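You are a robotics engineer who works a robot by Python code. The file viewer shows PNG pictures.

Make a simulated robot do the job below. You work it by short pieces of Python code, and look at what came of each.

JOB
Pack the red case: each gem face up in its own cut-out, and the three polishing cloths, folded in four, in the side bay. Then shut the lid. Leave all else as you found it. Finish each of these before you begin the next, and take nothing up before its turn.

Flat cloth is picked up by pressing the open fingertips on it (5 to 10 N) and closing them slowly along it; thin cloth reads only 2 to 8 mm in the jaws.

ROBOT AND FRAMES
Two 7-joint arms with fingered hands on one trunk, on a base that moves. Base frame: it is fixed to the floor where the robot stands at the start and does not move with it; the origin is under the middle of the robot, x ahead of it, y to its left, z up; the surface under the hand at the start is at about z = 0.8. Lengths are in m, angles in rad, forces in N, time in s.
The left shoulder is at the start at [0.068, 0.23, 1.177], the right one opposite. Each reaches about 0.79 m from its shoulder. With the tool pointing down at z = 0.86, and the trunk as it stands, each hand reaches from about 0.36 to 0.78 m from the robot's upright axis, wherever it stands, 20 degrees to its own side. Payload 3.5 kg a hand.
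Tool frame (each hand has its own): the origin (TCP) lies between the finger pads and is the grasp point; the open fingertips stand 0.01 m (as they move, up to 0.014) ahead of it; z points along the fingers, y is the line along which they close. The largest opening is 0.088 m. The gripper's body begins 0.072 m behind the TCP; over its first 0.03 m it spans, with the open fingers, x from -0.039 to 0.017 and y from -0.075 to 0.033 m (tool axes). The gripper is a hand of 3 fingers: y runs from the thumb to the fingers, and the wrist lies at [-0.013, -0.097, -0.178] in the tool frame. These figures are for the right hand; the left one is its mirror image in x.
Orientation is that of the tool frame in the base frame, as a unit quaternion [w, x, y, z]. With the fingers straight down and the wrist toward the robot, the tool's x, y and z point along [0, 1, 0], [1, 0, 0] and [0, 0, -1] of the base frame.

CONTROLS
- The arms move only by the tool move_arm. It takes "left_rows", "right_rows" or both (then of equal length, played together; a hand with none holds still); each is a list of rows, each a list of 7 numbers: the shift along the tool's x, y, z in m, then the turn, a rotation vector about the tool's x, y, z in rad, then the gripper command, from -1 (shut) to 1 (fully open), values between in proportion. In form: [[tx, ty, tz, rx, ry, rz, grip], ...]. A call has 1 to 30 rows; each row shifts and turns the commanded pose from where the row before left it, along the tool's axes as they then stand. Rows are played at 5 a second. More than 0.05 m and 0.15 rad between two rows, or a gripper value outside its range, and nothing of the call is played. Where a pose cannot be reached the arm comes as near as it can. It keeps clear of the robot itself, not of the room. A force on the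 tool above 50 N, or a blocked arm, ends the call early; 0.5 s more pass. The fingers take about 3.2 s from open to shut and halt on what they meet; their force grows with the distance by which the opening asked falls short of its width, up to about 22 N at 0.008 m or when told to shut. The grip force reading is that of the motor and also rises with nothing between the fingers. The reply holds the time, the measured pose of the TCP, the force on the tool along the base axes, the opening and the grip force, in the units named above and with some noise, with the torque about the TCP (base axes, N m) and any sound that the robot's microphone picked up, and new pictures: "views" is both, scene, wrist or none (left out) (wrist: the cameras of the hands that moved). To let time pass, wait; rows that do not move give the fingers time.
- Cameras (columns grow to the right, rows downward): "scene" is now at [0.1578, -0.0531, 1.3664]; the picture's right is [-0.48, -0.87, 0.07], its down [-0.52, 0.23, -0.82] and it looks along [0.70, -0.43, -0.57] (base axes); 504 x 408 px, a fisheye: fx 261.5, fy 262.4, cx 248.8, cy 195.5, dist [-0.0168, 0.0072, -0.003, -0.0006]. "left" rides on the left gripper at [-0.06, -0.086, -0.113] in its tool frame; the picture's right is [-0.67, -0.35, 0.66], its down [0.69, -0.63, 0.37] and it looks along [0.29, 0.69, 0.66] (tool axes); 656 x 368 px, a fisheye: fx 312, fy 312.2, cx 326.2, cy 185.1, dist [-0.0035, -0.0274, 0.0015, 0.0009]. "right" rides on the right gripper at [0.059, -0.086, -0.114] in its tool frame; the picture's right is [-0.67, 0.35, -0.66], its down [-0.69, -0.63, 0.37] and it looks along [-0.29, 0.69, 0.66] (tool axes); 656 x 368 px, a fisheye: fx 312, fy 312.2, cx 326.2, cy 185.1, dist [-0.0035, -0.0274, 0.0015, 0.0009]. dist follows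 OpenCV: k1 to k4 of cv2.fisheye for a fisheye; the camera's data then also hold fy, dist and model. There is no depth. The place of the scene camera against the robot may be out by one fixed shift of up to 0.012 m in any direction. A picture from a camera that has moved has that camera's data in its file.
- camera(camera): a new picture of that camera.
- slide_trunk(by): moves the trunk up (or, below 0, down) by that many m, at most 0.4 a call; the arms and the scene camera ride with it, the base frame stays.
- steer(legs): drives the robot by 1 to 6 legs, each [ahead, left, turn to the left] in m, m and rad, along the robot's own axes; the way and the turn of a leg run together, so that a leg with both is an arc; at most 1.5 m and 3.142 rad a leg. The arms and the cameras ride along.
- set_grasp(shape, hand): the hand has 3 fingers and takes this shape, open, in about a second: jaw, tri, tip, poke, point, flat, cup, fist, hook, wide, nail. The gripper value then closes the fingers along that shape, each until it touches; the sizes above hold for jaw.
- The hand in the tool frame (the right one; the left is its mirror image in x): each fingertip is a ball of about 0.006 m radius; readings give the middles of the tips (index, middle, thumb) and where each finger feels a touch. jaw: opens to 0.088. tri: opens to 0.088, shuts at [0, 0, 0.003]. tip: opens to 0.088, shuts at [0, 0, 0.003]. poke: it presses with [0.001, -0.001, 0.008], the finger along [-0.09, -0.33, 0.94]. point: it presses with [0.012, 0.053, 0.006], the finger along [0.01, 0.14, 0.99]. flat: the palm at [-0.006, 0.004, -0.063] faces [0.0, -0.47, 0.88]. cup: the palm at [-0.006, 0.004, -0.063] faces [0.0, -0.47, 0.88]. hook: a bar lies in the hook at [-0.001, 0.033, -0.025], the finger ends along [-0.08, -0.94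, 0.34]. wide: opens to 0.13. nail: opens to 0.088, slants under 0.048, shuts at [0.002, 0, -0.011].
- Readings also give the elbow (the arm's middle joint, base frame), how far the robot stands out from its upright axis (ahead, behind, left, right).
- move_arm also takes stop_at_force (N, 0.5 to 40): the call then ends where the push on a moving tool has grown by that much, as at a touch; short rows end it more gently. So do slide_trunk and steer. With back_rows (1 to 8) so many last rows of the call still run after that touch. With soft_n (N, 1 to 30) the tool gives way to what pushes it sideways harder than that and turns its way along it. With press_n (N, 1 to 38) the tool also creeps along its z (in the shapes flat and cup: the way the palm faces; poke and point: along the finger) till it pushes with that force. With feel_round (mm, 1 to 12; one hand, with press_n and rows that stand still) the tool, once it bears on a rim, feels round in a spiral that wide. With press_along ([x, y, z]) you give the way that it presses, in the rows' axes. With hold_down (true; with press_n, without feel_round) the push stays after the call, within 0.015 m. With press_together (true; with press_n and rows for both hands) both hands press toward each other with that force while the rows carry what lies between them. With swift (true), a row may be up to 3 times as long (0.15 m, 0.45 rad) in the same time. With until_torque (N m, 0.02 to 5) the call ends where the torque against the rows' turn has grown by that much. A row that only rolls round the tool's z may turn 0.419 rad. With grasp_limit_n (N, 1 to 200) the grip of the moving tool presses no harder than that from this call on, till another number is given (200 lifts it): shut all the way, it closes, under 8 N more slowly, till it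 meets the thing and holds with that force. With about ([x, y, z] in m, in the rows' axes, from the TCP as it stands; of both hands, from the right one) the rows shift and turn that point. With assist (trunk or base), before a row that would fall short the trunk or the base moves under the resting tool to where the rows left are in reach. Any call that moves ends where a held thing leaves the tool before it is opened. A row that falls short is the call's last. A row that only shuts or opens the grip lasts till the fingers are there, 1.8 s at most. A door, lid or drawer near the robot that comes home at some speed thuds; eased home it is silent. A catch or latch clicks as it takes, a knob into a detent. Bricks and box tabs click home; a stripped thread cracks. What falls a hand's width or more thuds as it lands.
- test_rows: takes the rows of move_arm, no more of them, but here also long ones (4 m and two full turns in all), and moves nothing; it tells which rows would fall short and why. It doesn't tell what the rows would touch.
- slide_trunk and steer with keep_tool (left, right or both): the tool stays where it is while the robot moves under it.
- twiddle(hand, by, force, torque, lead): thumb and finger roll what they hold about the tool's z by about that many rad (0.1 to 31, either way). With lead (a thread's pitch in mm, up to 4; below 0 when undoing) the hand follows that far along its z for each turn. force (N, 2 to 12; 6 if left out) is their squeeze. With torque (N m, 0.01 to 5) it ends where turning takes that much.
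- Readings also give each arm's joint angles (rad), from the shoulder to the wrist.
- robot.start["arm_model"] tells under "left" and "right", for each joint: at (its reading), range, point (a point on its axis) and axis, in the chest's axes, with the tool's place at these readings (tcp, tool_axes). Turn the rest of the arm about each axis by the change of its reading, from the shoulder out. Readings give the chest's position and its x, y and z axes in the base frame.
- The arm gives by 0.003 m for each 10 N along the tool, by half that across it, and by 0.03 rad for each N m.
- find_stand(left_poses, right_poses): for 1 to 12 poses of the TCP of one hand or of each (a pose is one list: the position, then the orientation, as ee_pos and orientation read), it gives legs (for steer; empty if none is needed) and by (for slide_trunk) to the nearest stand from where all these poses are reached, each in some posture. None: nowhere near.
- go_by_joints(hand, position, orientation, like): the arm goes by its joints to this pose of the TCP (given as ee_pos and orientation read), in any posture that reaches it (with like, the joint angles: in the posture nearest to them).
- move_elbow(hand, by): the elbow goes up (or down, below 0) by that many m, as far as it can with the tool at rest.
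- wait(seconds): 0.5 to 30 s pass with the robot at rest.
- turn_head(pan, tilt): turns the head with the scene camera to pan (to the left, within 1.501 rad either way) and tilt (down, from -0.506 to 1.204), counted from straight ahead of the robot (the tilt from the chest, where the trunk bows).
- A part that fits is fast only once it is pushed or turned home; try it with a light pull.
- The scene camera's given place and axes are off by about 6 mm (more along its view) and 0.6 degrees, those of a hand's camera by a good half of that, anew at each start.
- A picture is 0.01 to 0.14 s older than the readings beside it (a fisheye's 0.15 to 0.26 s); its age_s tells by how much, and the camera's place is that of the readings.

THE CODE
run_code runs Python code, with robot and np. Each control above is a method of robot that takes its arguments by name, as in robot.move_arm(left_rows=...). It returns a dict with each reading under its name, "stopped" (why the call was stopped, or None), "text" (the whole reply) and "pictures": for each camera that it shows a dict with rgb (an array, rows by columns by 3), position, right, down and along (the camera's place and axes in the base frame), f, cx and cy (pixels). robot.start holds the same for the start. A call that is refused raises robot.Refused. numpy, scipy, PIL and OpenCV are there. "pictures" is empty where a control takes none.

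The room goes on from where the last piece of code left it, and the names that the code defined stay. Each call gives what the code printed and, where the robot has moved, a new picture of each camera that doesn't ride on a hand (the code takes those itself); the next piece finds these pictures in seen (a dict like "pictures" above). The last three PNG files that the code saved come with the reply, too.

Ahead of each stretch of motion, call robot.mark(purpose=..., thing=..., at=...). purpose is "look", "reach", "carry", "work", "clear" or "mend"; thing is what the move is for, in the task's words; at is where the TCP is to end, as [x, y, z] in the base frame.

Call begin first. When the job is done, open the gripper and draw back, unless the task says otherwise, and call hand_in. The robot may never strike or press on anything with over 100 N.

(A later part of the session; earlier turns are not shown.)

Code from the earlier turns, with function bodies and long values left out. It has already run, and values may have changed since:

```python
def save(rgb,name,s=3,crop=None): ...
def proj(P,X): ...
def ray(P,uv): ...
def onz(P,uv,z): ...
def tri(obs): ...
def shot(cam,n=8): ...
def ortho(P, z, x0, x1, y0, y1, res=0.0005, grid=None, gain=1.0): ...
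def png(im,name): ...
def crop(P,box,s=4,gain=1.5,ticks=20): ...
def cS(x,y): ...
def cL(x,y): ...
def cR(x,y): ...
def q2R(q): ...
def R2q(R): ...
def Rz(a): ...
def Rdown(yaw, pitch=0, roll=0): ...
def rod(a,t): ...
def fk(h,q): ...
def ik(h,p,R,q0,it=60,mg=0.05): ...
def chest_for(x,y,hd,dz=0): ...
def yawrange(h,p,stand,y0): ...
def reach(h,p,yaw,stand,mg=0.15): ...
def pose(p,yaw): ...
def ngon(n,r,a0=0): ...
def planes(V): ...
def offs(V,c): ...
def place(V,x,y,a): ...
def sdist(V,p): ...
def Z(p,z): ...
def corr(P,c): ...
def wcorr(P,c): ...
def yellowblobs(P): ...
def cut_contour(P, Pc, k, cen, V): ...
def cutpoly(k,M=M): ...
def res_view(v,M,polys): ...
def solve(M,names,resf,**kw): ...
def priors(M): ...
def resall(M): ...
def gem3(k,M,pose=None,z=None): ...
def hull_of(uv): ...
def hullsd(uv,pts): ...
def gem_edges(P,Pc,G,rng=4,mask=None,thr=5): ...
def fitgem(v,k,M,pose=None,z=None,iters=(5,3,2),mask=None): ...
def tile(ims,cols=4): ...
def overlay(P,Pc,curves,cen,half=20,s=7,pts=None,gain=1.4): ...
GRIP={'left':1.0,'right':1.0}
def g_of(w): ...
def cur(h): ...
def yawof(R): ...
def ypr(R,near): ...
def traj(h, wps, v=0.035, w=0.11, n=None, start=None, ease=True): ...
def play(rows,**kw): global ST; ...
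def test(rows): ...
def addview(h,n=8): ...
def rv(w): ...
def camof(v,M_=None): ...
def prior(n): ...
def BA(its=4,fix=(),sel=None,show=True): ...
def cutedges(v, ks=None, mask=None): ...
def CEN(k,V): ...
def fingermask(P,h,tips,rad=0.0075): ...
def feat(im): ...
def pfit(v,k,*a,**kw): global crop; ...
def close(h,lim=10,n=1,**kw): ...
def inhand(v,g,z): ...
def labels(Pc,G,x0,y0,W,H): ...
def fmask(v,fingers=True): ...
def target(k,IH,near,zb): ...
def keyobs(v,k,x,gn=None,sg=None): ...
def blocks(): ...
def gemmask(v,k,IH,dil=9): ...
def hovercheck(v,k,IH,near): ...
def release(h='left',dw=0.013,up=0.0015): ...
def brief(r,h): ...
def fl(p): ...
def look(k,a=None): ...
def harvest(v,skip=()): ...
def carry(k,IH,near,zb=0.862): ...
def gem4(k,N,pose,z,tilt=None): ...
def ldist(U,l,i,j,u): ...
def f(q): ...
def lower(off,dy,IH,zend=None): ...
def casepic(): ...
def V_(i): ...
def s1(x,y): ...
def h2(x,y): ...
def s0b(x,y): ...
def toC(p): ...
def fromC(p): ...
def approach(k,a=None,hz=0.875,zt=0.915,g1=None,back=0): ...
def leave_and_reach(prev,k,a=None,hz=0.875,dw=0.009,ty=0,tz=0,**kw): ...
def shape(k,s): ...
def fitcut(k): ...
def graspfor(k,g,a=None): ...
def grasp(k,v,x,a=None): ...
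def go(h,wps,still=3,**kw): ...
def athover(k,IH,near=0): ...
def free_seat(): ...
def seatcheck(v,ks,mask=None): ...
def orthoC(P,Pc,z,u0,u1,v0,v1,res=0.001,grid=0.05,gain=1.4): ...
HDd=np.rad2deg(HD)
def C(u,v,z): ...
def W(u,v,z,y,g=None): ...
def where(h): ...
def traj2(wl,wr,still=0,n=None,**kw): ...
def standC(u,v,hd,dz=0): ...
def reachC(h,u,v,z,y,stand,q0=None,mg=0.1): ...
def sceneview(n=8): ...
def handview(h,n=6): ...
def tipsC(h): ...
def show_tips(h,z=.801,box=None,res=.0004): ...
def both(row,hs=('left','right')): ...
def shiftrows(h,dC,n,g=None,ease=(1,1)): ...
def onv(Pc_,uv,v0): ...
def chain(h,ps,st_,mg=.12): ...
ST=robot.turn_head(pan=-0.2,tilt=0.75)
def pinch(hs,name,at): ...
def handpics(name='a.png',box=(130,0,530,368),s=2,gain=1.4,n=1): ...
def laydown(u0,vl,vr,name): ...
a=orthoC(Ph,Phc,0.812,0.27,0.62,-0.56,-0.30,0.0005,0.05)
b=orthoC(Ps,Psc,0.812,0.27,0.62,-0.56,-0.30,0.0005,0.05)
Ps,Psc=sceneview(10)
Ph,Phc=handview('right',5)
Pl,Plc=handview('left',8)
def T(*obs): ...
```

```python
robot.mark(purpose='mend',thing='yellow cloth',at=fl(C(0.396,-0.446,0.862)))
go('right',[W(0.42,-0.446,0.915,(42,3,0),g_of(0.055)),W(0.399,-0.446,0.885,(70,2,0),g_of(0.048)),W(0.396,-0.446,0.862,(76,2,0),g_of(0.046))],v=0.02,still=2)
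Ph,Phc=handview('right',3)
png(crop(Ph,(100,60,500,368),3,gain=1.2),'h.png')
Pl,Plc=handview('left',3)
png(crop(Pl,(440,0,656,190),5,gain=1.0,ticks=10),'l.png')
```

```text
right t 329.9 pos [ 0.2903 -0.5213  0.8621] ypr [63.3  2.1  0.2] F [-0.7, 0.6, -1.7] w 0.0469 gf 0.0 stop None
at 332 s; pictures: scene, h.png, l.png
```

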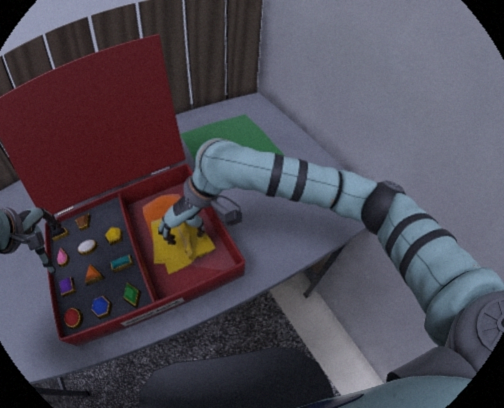

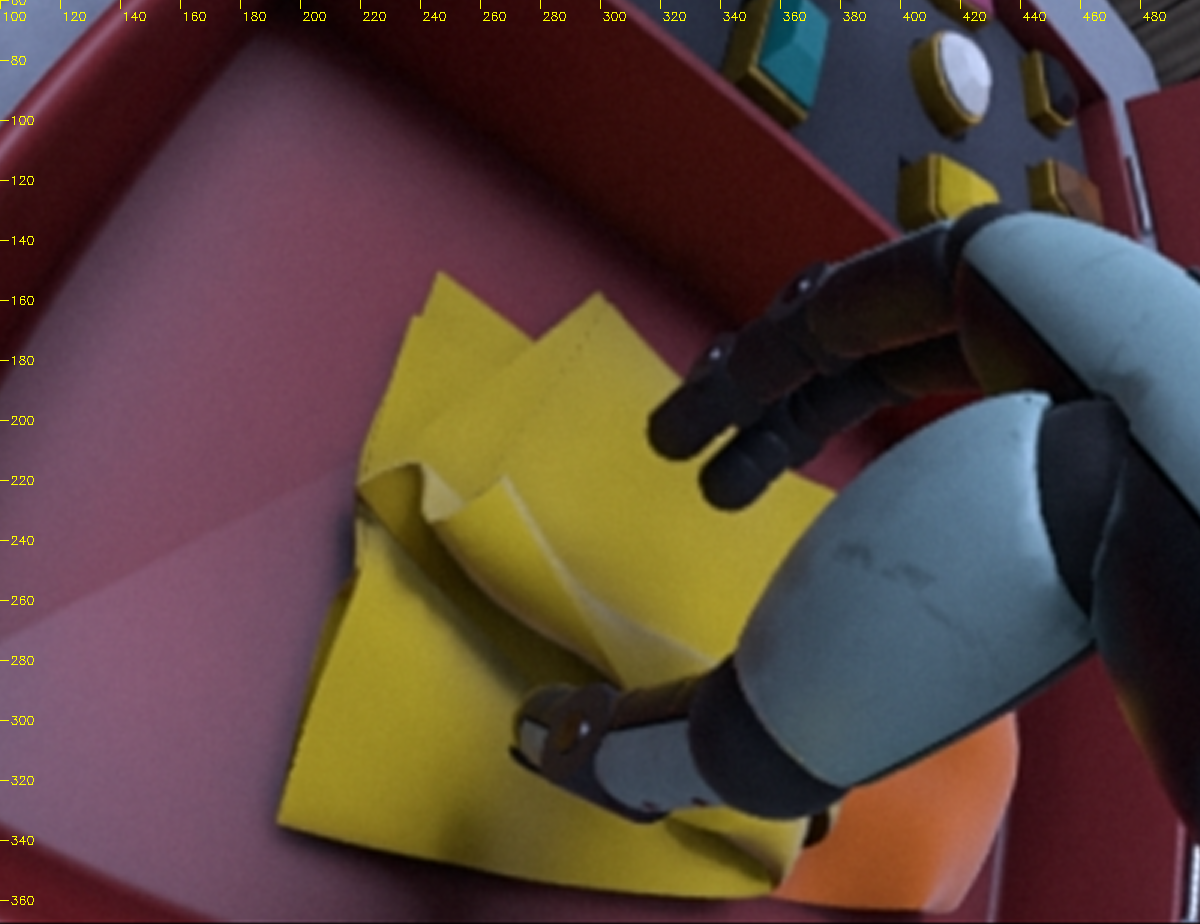

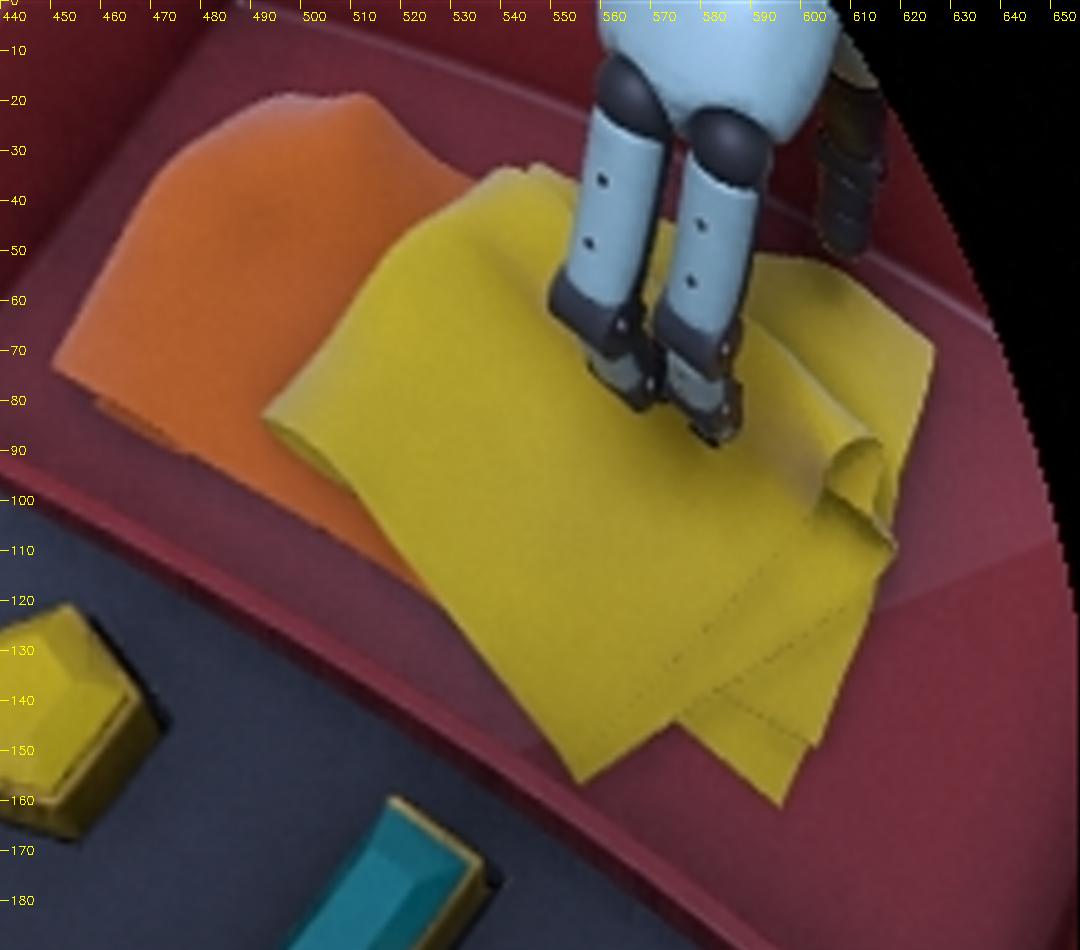

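```python
print('A',T((Phc,(268,219.5)),(Plc,(612,87))))
print('B',T((Phc,(219,221)),(Plc,(619,110))))
print('C',T((Phc,(240,214.5)),(Plc,(605,97))))
print('D',T((Phc,(244,233)),(Plc,(616.5,93))))
print('bot right',T((Phc,(192.5,335)),(Plc,(627,70))))
for z in (0.812,0.82,0.83): print(z,toC(onz(Phc,(219,249),z)),toC(onz(Phc,(270,262),z)),toC(onz(Phc,(303,286),z)))
```

```text
A (array([ 0.373 , -0.4385,  0.8477]), [array([-3.5, -2.1]), array([-1.4, -1.6])])
B (array([ 0.3591, -0.4389,  0.8172]), [array([-1. , -0.6]), array([-0.4, -0.4])])
C (array([ 0.372 , -0.4341,  0.8282]), [array([8.2, 4.5]), array([3.6, 3.6])])
D (array([ 0.3683, -0.445 ,  0.8339]), [array([-3.5, -2.2]), array([-1.4, -1.6])])
bot right (array([ 0.3684, -0.5026,  0.8093]), [array([-2.3, -1.3]), array([-0.8, -0.9])])
0.812 [ 0.3672 -0.4519  0.812 ] [ 0.4001 -0.4448  0.812 ] [ 0.4275 -0.4501  0.812 ]
0.82 [ 0.365  -0.4546  0.82  ] [ 0.3963 -0.4478  0.82  ] [ 0.4223 -0.4528  0.82  ]
0.83 [ 0.3622 -0.4579  0.83  ] [ 0.3915 -0.4516  0.83  ] [ 0.4159 -0.4563  0.83  ]
at 332 s; pictures: none, as the robot has not moved
```

```python
robot.mark(purpose='mend',thing='yellow cloth',at=fl(C(0.392,-0.444,0.829)))
go('right',[W(0.392,-0.444,0.829,(78,2,0),g_of(0.044))],v=0.015,still=0)
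play({'right':[[0,0,0,0,0,0,-1.0],[0,0,0,0,0,0,-1.0]]})
GRIP['right']=-1.0
Ph,Phc=handview('right',2)
png(crop(Ph,(100,60,500,368),3,gain=1.2),'h.png')
Pl,Plc=handview('left',2)
png(crop(Pl,(440,0,656,190),5,gain=1.0,ticks=10),'l.png')
```

```text
right t 332.7 pos [ 0.287  -0.5184  0.8295] ypr [65.5  1.8 -0. ] F [-0.6, 0.5, -0.6] w 0.0437 gf 0.1 stop None
right t 335.4 pos [ 0.2872 -0.5178  0.8292] ypr [65.6  1.8 -0. ] F [-0.7, 0.0, -0.5] w 0.0 gf 22.3 stop None
at 337 s; pictures: scene, h.png, l.png
```

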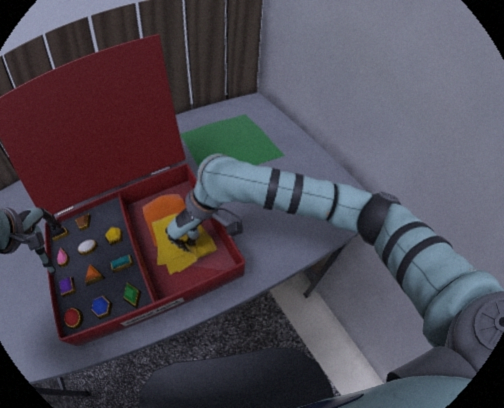

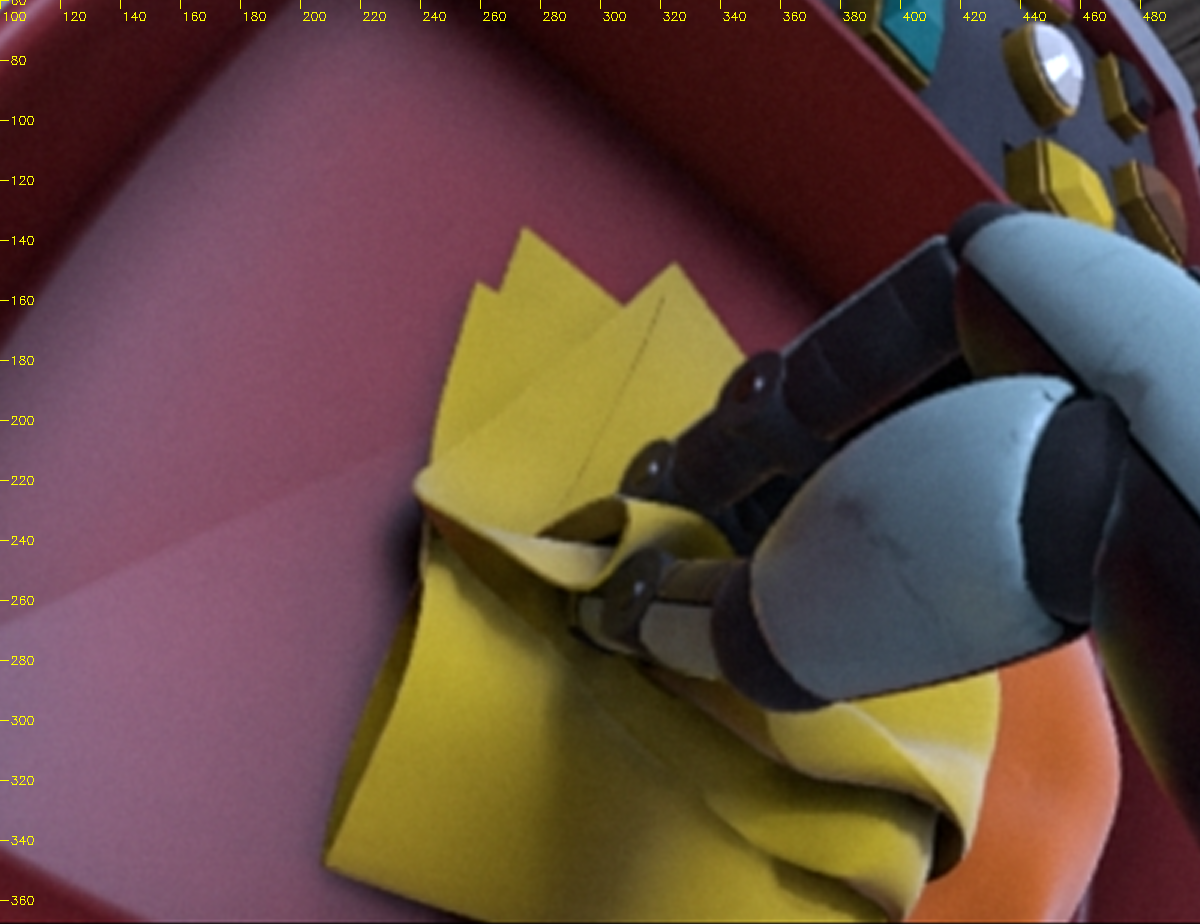

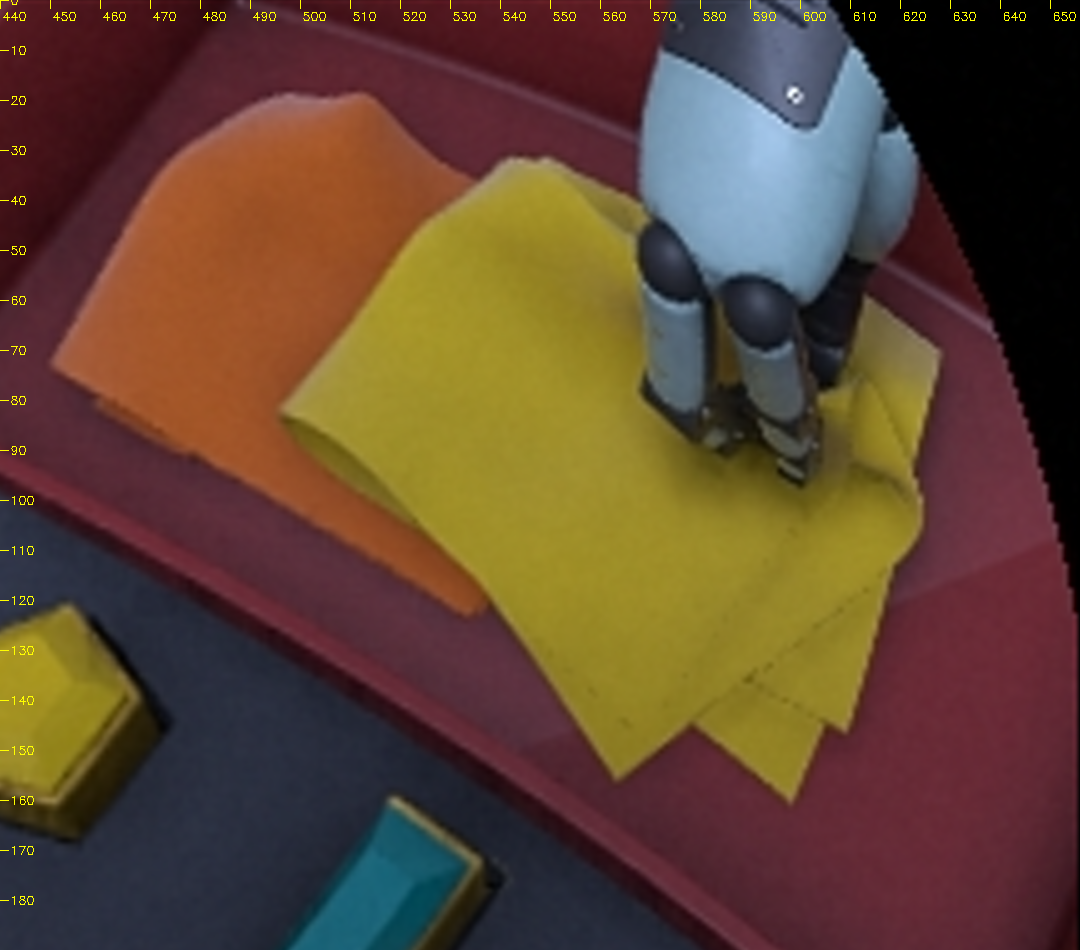

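```python
robot.mark(purpose='mend',thing='yellow cloth',at=fl(C(0.380,-0.478,0.843)))
go('right',[W(0.39,-0.449,0.845,(82,4,0),-1.0),W(0.380,-0.478,0.845,(94,11,0),-1.0)],v=0.008,still=2)
Ph,Phc=handview('right',2)
png(crop(Ph,(100,60,500,368),3,gain=1.2),'h.png')
Pl,Plc=handview('left',2)
png(crop(Pl,(440,0,656,190),5,gain=1.0,ticks=10),'l.png')
a=orthoC(Ph,Phc,0.809,0.27,0.62,-0.56,-0.30,0.0005,0.05)
b=orthoC(Pl,Plc,0.809,0.27,0.62,-0.56,-0.30,0.0005,0.05)
png(tile([a,b],2),'o.png')
```

```text
right t 339.1 pos [ 0.2676 -0.5492  0.8452] ypr [81.3 11.1 -0. ] F [0.6, 0.4, -0.8] w 0.0 gf 21.7 stop None
at 341 s; pictures: scene, h.png, l.png, o.png
```

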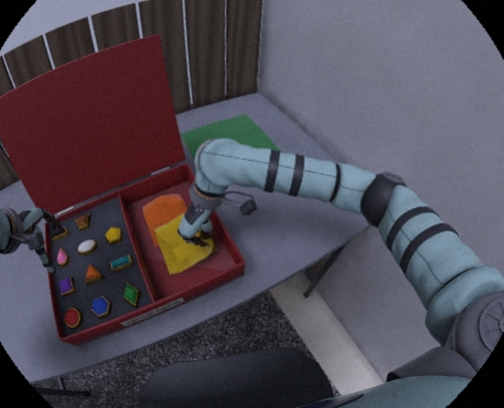

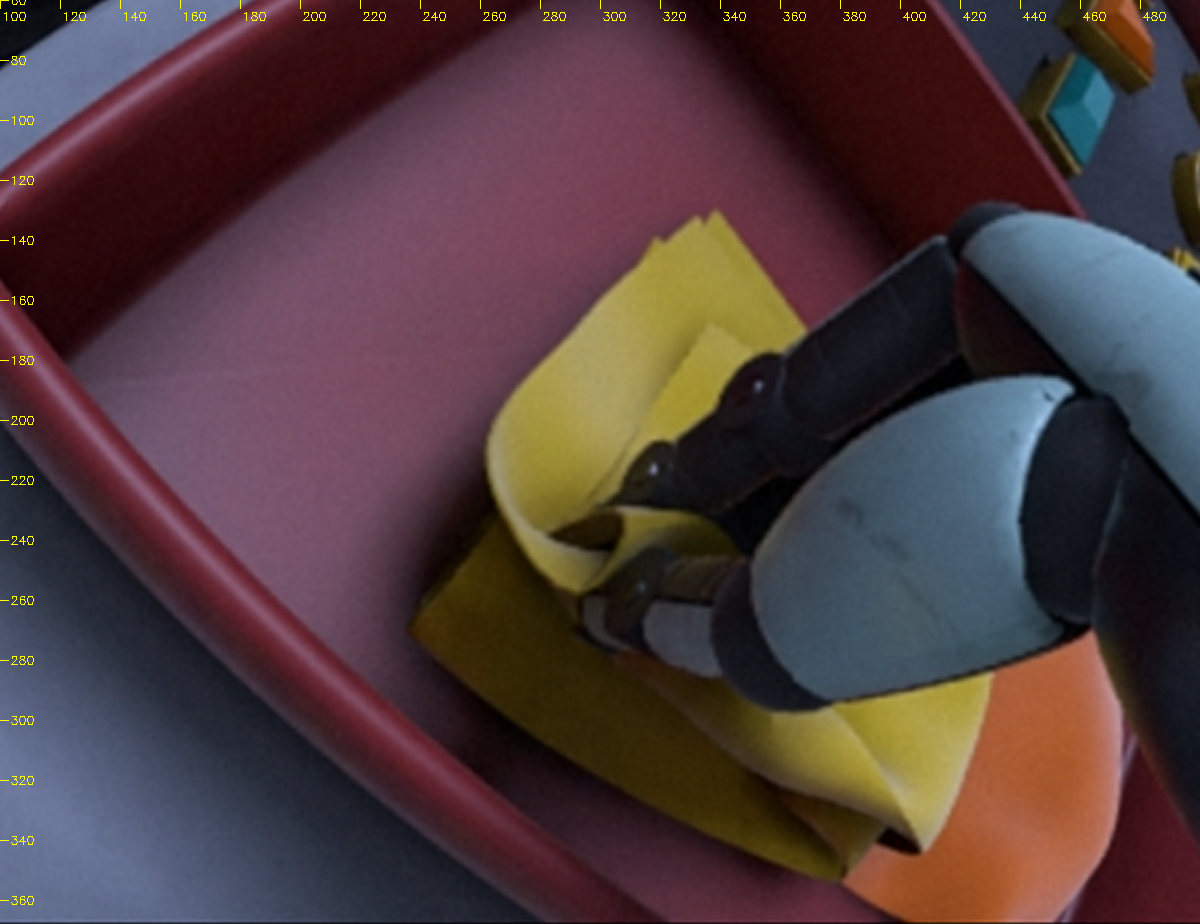

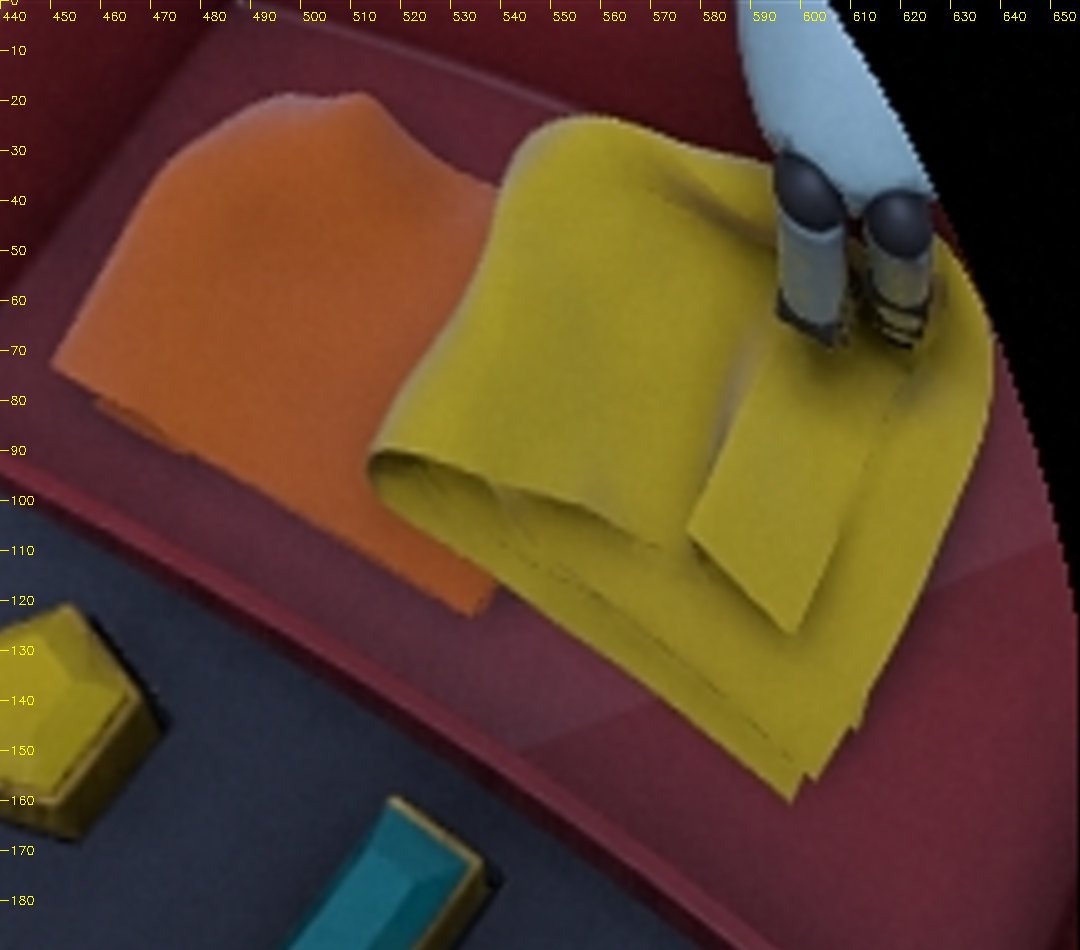

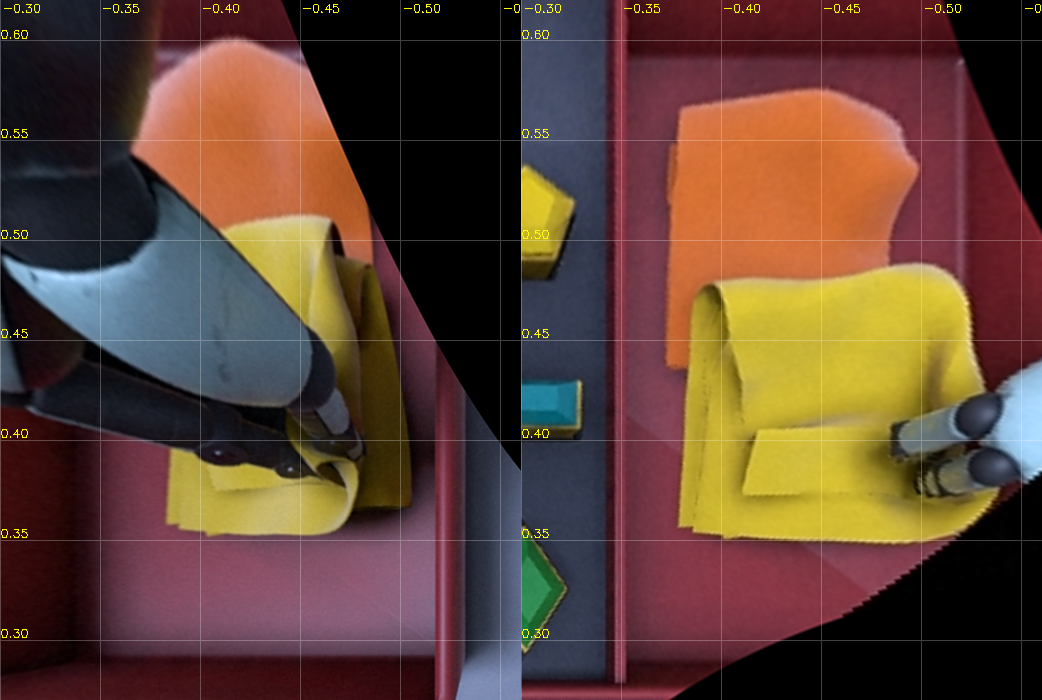

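```python
robot.mark(purpose='mend',thing='yellow cloth',at=fl(C(0.380,-0.478,0.828)))
go('right',[W(0.380,-0.478,0.829,(94,8,0),-1.0)],n=3,still=0)
robot.mark(purpose='clear',thing='yellow cloth',at=fl(C(0.385,-0.48,0.89)))
play({'right':[[0,0,0,0,0,0,g_of(0.028)]]},stop_at_force=12)
go('right',[W(0.380,-0.478,0.86,(94,8,0),g_of(0.032)),W(0.385,-0.48,0.90,(90,6,0),g_of(0.045))],v=0.018,still=2)
Ph,Phc=handview('right',2)
png(crop(Ph,(100,60,500,368),3,gain=1.2),'h.png')
Pl,Plc=handview('left',2)
png(crop(Pl,(440,0,656,190),5,gain=1.0,ticks=10),'l.png')
a=orthoC(Ph,Phc,0.809,0.27,0.62,-0.56,-0.30,0.0005,0.05)
b=orthoC(Pl,Plc,0.809,0.27,0.62,-0.56,-0.30,0.0005,0.05)
png(tile([a,b],2),'o.png')
```

```text
right t 341.7 pos [ 0.2678 -0.5492  0.8291] ypr [81.5  8.4 -0. ] F [0.3, 0.1, -0.2] w 0.0 gf 21.5 stop None
right t 343.1 pos [ 0.2678 -0.549   0.8292] ypr [81.5  8.4 -0. ] F [0.5, 0.4, -0.6] w 0.0283 gf 0.1 stop None
right t 344.8 pos [ 0.2716 -0.5521  0.9   ] ypr [77.8  5.8 -0. ] F [0.8, 1.9, -1.3] w 0.0437 gf 0.1 stop None
at 346 s; pictures: scene, h.png, l.png, o.png
```

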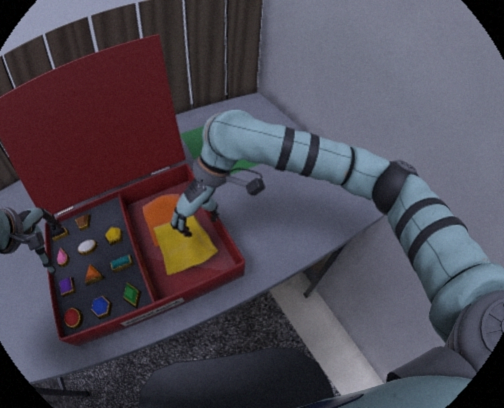

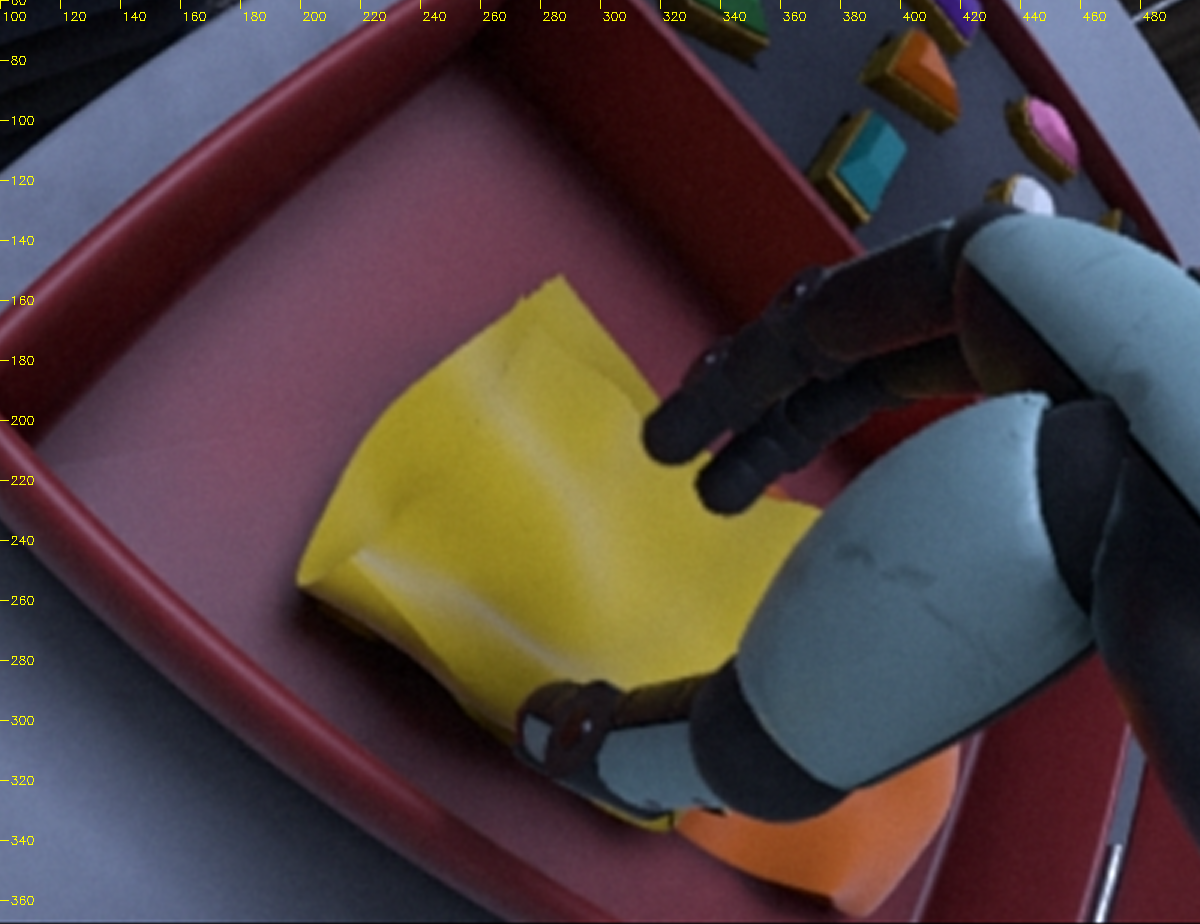

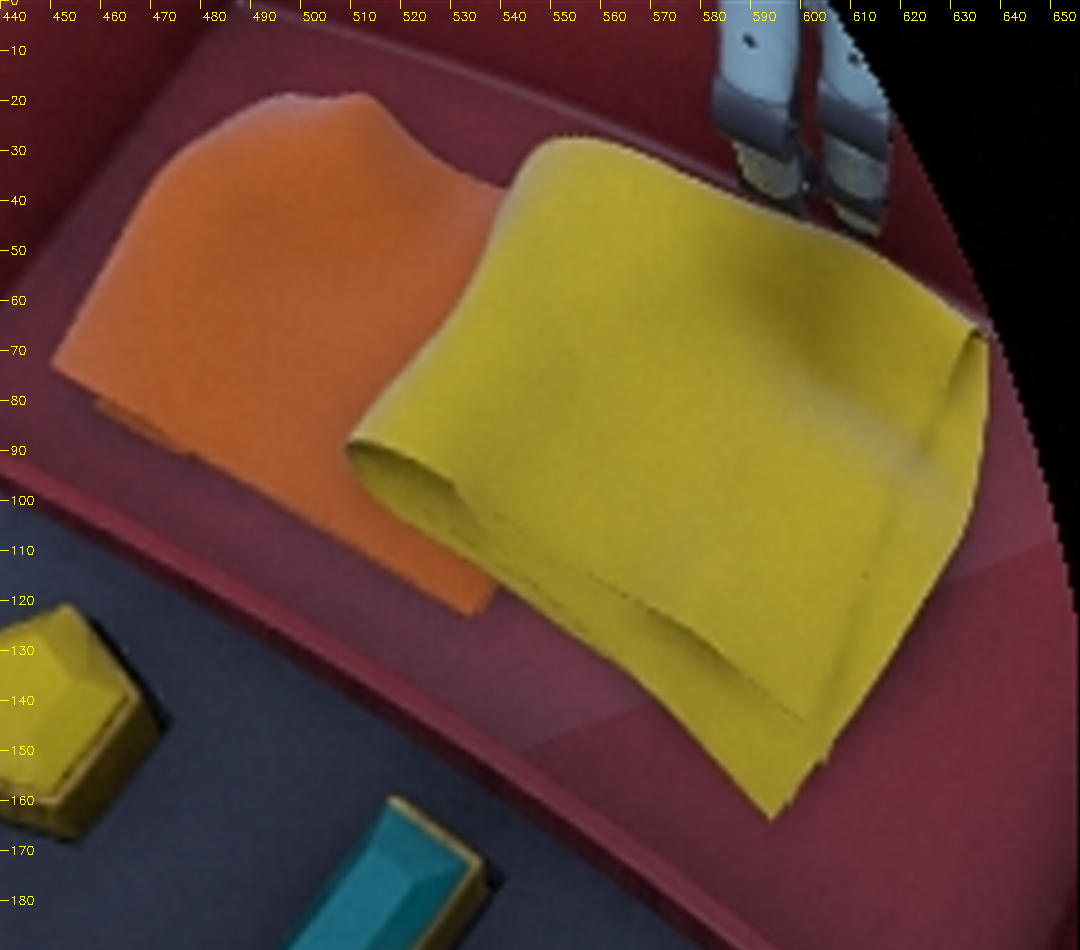

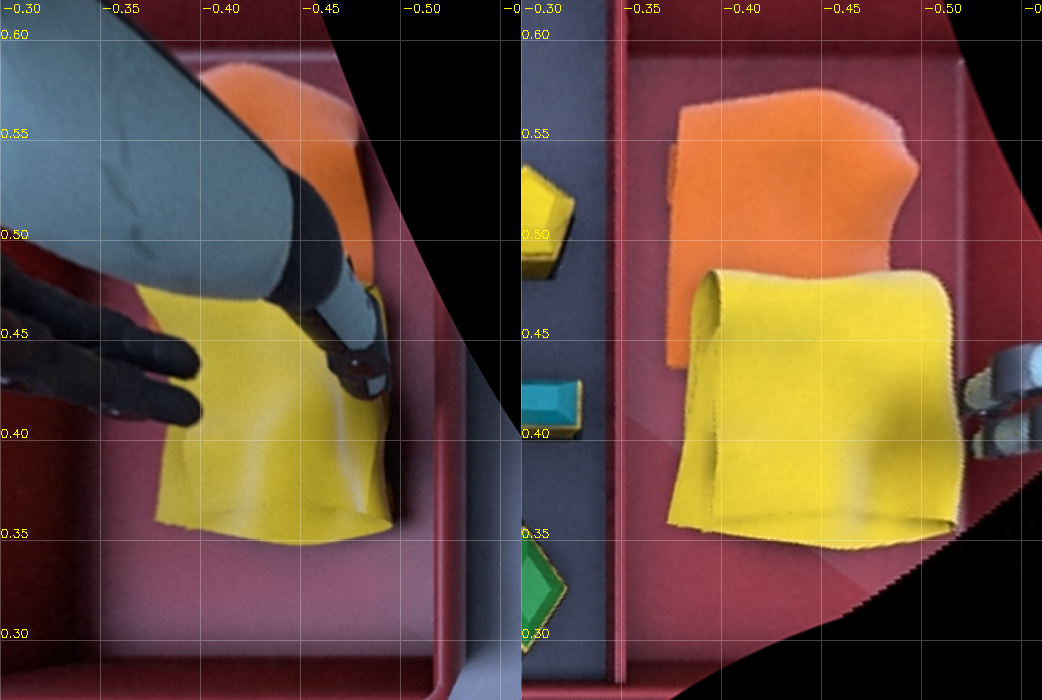

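```python
wr=[W(0.392,-0.52,0.94,(78,5,0),g_of(0.06)),W(0.45,-0.67,0.93,(35,4,0),1.0),W(0.52,-0.766,0.872,(4,4,0),1.0),W(0.535,-0.775,0.828,(0,4,0),1.0)]
wl=[W(0.42,-0.29,0.985,(-12,4,0),1.0),W(0.455,-0.49,0.97,(-28,4,0),1.0),W(0.515,-0.593,0.90,(-40,4,0),1.0),W(0.545,-0.60,0.828,(-40,4,0),1.0)]
rows,Ba,Bb=traj2(wl,wr,still=2)
print(len(rows['left']), test(rows)[:300])
for a,b in zip(Ba,Bb): print(toC(a[:3]).round(3),round(a[3]-HDd),toC(b[:3]).round(3),round(b[3]-HDd),round(np.linalg.norm(a[:3]-b[:3]),3))
```

```text
20 every row is in reach
left fingertips at the last pose, as now bent (base frame): [[0.43, -0.747, 0.822], [0.441, -0.736, 0.821], [0.373, -0.665, 0.83]]
right fingertips at the last pose, as now bent (base frame): [[0.381, -0.874, 0.822], [0.378, -0.888, 0.823], [0.325, -0.866, 0.828]]
[ 0.411 -0.21   0.986] -9 [ 0.386 -0.487  0.909] 88 0.288
[ 0.414 -0.236  0.986] -10 [ 0.388 -0.502  0.929] 83 0.273
[ 0.417 -0.268  0.985] -11 [ 0.392 -0.522  0.94 ] 78 0.259
[ 0.421 -0.299  0.985] -12 [ 0.398 -0.542  0.94 ] 72 0.248
[ 0.426 -0.331  0.984] -14 [ 0.404 -0.562  0.939] 66 0.237
[ 0.431 -0.363  0.982] -17 [ 0.412 -0.583  0.938] 60 0.225
[ 0.437 -0.395  0.98 ] -19 [ 0.42  -0.604  0.937] 54 0.214
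[ 0.442 -0.426  0.978] -22 [ 0.429 -0.624  0.935] 48 0.203
[ 0.448 -0.457  0.975] -25 [ 0.438 -0.645  0.933] 42 0.193
[ 0.454 -0.486  0.971] -28 [ 0.448 -0.665  0.931] 37 0.184
[ 0.463 -0.515  0.964] -31 [ 0.458 -0.685  0.927] 30 0.174
[ 0.477 -0.544  0.95 ] -34 [ 0.471 -0.706  0.92 ] 24 0.165
[ 0.493 -0.57   0.932] -38 [ 0.485 -0.727  0.91 ] 17 0.159
[ 0.508 -0.588  0.911] -40 [ 0.5   -0.746  0.897] 11 0.159
[ 0.521 -0.596  0.889] -40 [ 0.514 -0.76   0.881] 6 0.165
[ 0.533 -0.6    0.861] -40 [ 0.525 -0.77   0.861] 3 0.17
[ 0.542 -0.601  0.837] -40 [ 0.532 -0.774  0.838] 1 0.174
[ 0.545 -0.6    0.828] -40 [ 0.535 -0.775  0.828] 0 0.175
at 348 s; pictures: scene
```

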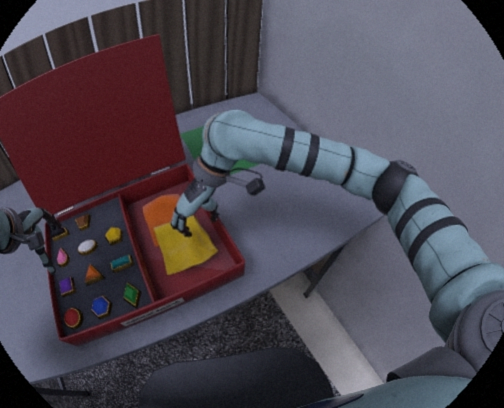

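```python
robot.mark(purpose='reach',thing='green cloth',at=fl(C(0.535,-0.775,0.828)))
r=play(rows)
Ps,Psc=sceneview(2)
png(crop(Ps,(140,70,380,270),4),'s.png')
Ph,Phc=handview('right',2)
Pl,Plc=handview('left',2)
a=orthoC(Pl,Plc,0.802,0.45,0.85,-0.88,-0.52,0.0007,0.05)
b=orthoC(Ph,Phc,0.802,0.45,0.85,-0.88,-0.52,0.0007,0.05)
png(tile([a,b],2),'o.png')
```

```text
left t 353.1 pos [ 0.4039 -0.704   0.8276] ypr [-52.3   3.9   0.1] F [-0.6, -0.2, 0.2] w 0.0796 gf 0.1 stop None
right t 353.1 pos [ 0.3533 -0.873   0.8279] ypr [-12.6   4.    0.1] F [0.0, 0.7, -1.2] w 0.0803 gf 0.1 stop None
at 355 s; pictures: scene, s.png, o.png
```

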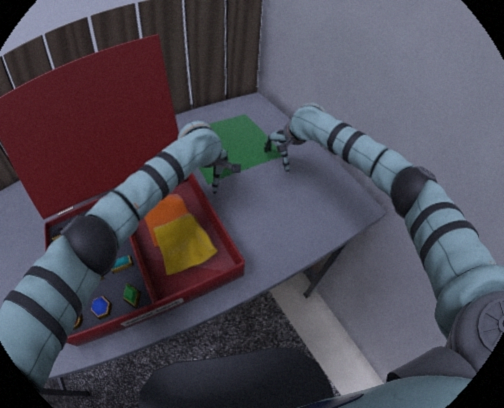

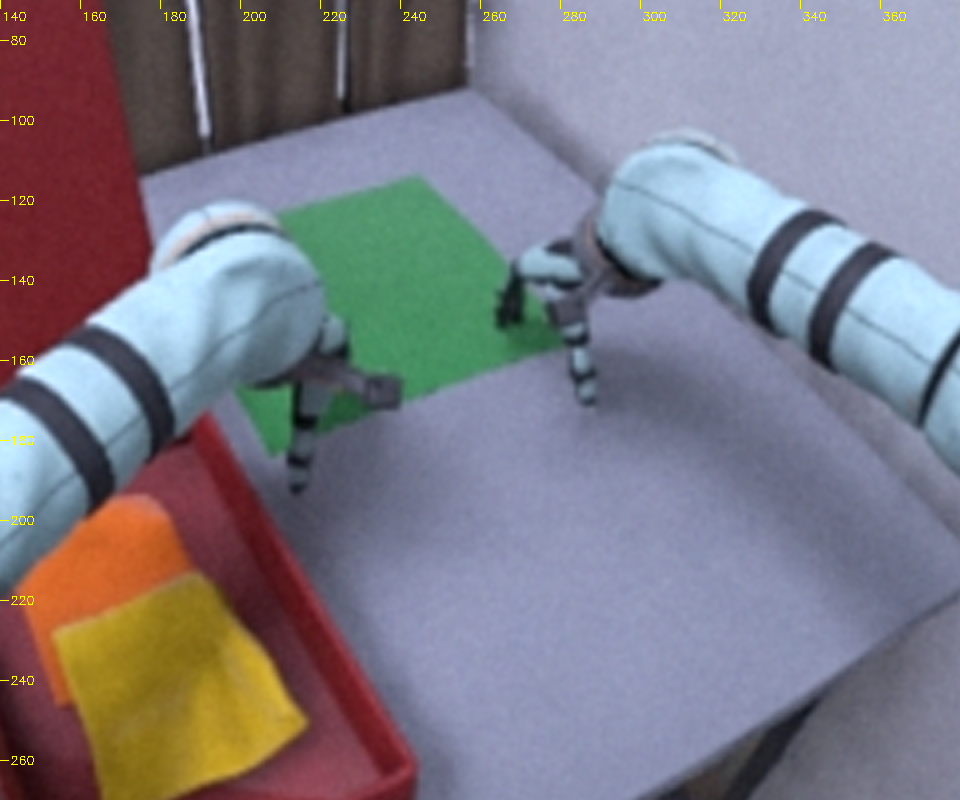

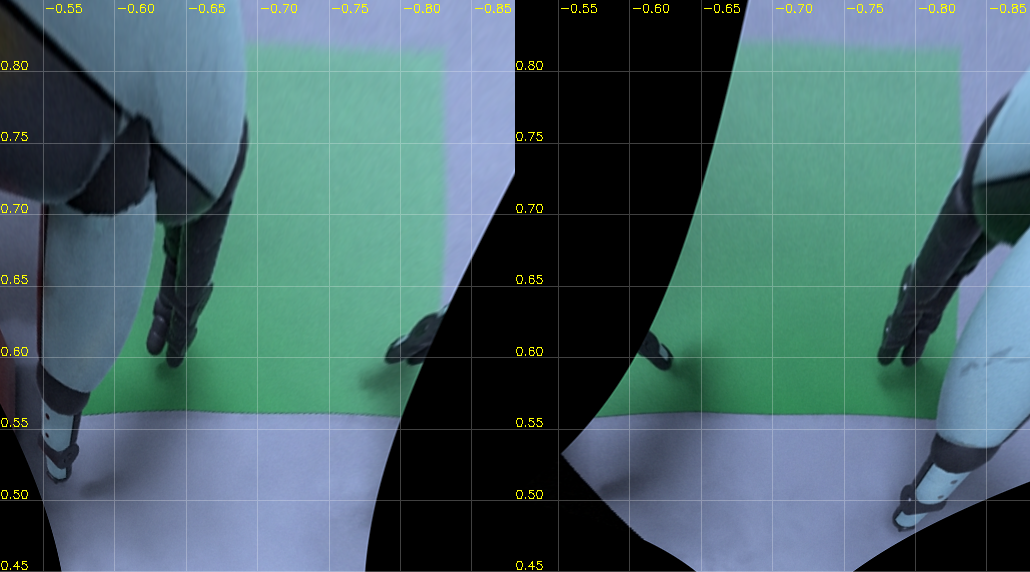

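```python
rows={h:shiftrows(h,[-0.255,0,0],14) for h in ('left','right')}
t=test(rows);print(t[:200])
if t.startswith('every'):
    robot.mark(purpose='reach',thing='green cloth',at=fl(C(0.535,-0.775,0.814)))
    rows,_,_=traj2([W(0.545,-0.60,0.817,(-40,4,0),1.0)],[W(0.535,-0.775,0.817,(0,4,0),1.0)],n=2)
    play(rows)
    robot.mark(purpose='work',thing='green cloth',at=fl(C(0.28,-0.775,0.813)))
    play(both([[0,0,0.001,0,0,0,1.0]]+[[0,0,0,0,0,0,1.0]]*3),press_n=4)
    print(where('left'),where('right'))
    print({k:v for k,v in ST.items() if 'touch' in k})
```

```text
every row is in reach
left fingertips at the last pose, as now bent (base frame): [[0.182, -0.693, 0.835], [0.193, -0.682, 0.835], [0.125, -0.611, 0.844]]
right fingertips at the last pose, as now ben
left t 357.6 pos [ 0.4021 -0.7049  0.8167] ypr [-52.4   4.    0.1] F [-0.9, 0.3, -1.3] w 0.0796 gf 0.2 stop None
right t 357.6 pos [ 0.3545 -0.8724  0.8175] ypr [-12.6   4.1   0. ] F [0.1, 1.6, -1.6] w 0.0803 gf 0.0 stop None
left t 359.0 pos [ 0.4022 -0.7037  0.8127] ypr [-52.4   3.6   0.1] F [-1.0, 3.1, 6.4] w 0.0791 gf 0.1 stop None
right t 359.0 pos [ 0.3537 -0.872   0.8122] ypr [-12.8   3.7  -0. ] F [0.1, -1.1, 4.1] w 0.0805 gf 0.1 stop None
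(array([ 0.5449, -0.6   ,  0.8127]), array([-39.9086,   3.588 ,   0.1316])) (array([ 0.5339, -0.7748,  0.8122]), array([-0.2599,  3.6687, -0.0023]))
{}
at 359 s; pictures: scene
```

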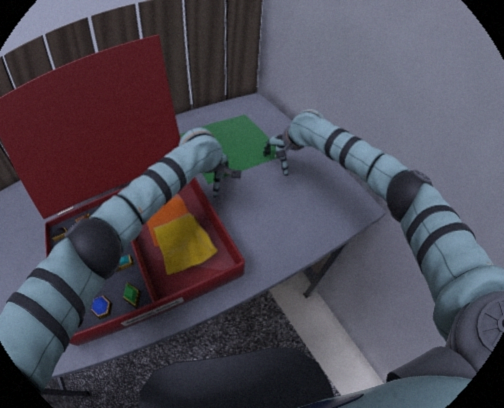

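```python
def levelrows(h,dC,n,g):
    R=q2R(ST[h+'_orientation'])
    d=C(*dC)-C(0,0,0)
    s=np.linspace(0,1,n+1); w=np.minimum(1,np.minimum(np.arange(n)+1,n-np.arange(n))/3.0); w=w/w.sum()
    return [fl(R.T@d*k)+[0,0,0,g] for k in w]
rows={h:levelrows(h,[-0.255,0,0],16,1.0) for h in ('left','right')}
t=test(rows);print(t[:400])
if t.startswith('every'):
    play(rows,press_n=4)
    print(where('left'),where('right'))
    Ps,Psc=sceneview(2)
    png(orthoC(Ps,Psc,0.802,0.22,0.70,-0.92,-0.48,0.0007,0.05),'o.png')
    Ph,Phc=handview('right',2)
    Pl,Plc=handview('left',2)
    a=orthoC(Pl,Plc,0.802,0.25,0.65,-0.88,-0.52,0.0007,0.05)
    b=orthoC(Ph,Phc,0.802,0.25,0.65,-0.88,-0.52,0.0007,0.05)
    png(tile([a,b],2),'o2.png')
```

```text
every row is in reach
left fingertips at the last pose, as now bent (base frame): [[0.18, -0.691, 0.807], [0.191, -0.683, 0.805], [0.123, -0.609, 0.815]]
right fingertips at the last pose, as now bent (base frame): [[0.153, -0.823, 0.805], [0.151, -0.837, 0.804], [0.056, -0.807, 0.813]]
left t 365.1 pos [ 0.1531 -0.6488  0.8136] ypr [-52.4   4.    0.1] F [0.9, 1.2, 2.1] w 0.0798 gf 0.1 stop None
right t 365.1 pos [ 0.1051 -0.8174  0.8134] ypr [-12.6   3.6  -0.3] F [2.4, 0.6, 2.6] w 0.08 gf 0.1 stop None
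(array([ 0.2898, -0.6003,  0.8136]), array([-39.9081,   3.9503,   0.134 ])) (array([ 0.2794, -0.7753,  0.8134]), array([-0.1088,  3.6337, -0.3198]))
at 366 s; pictures: scene, o.png, o2.png
```

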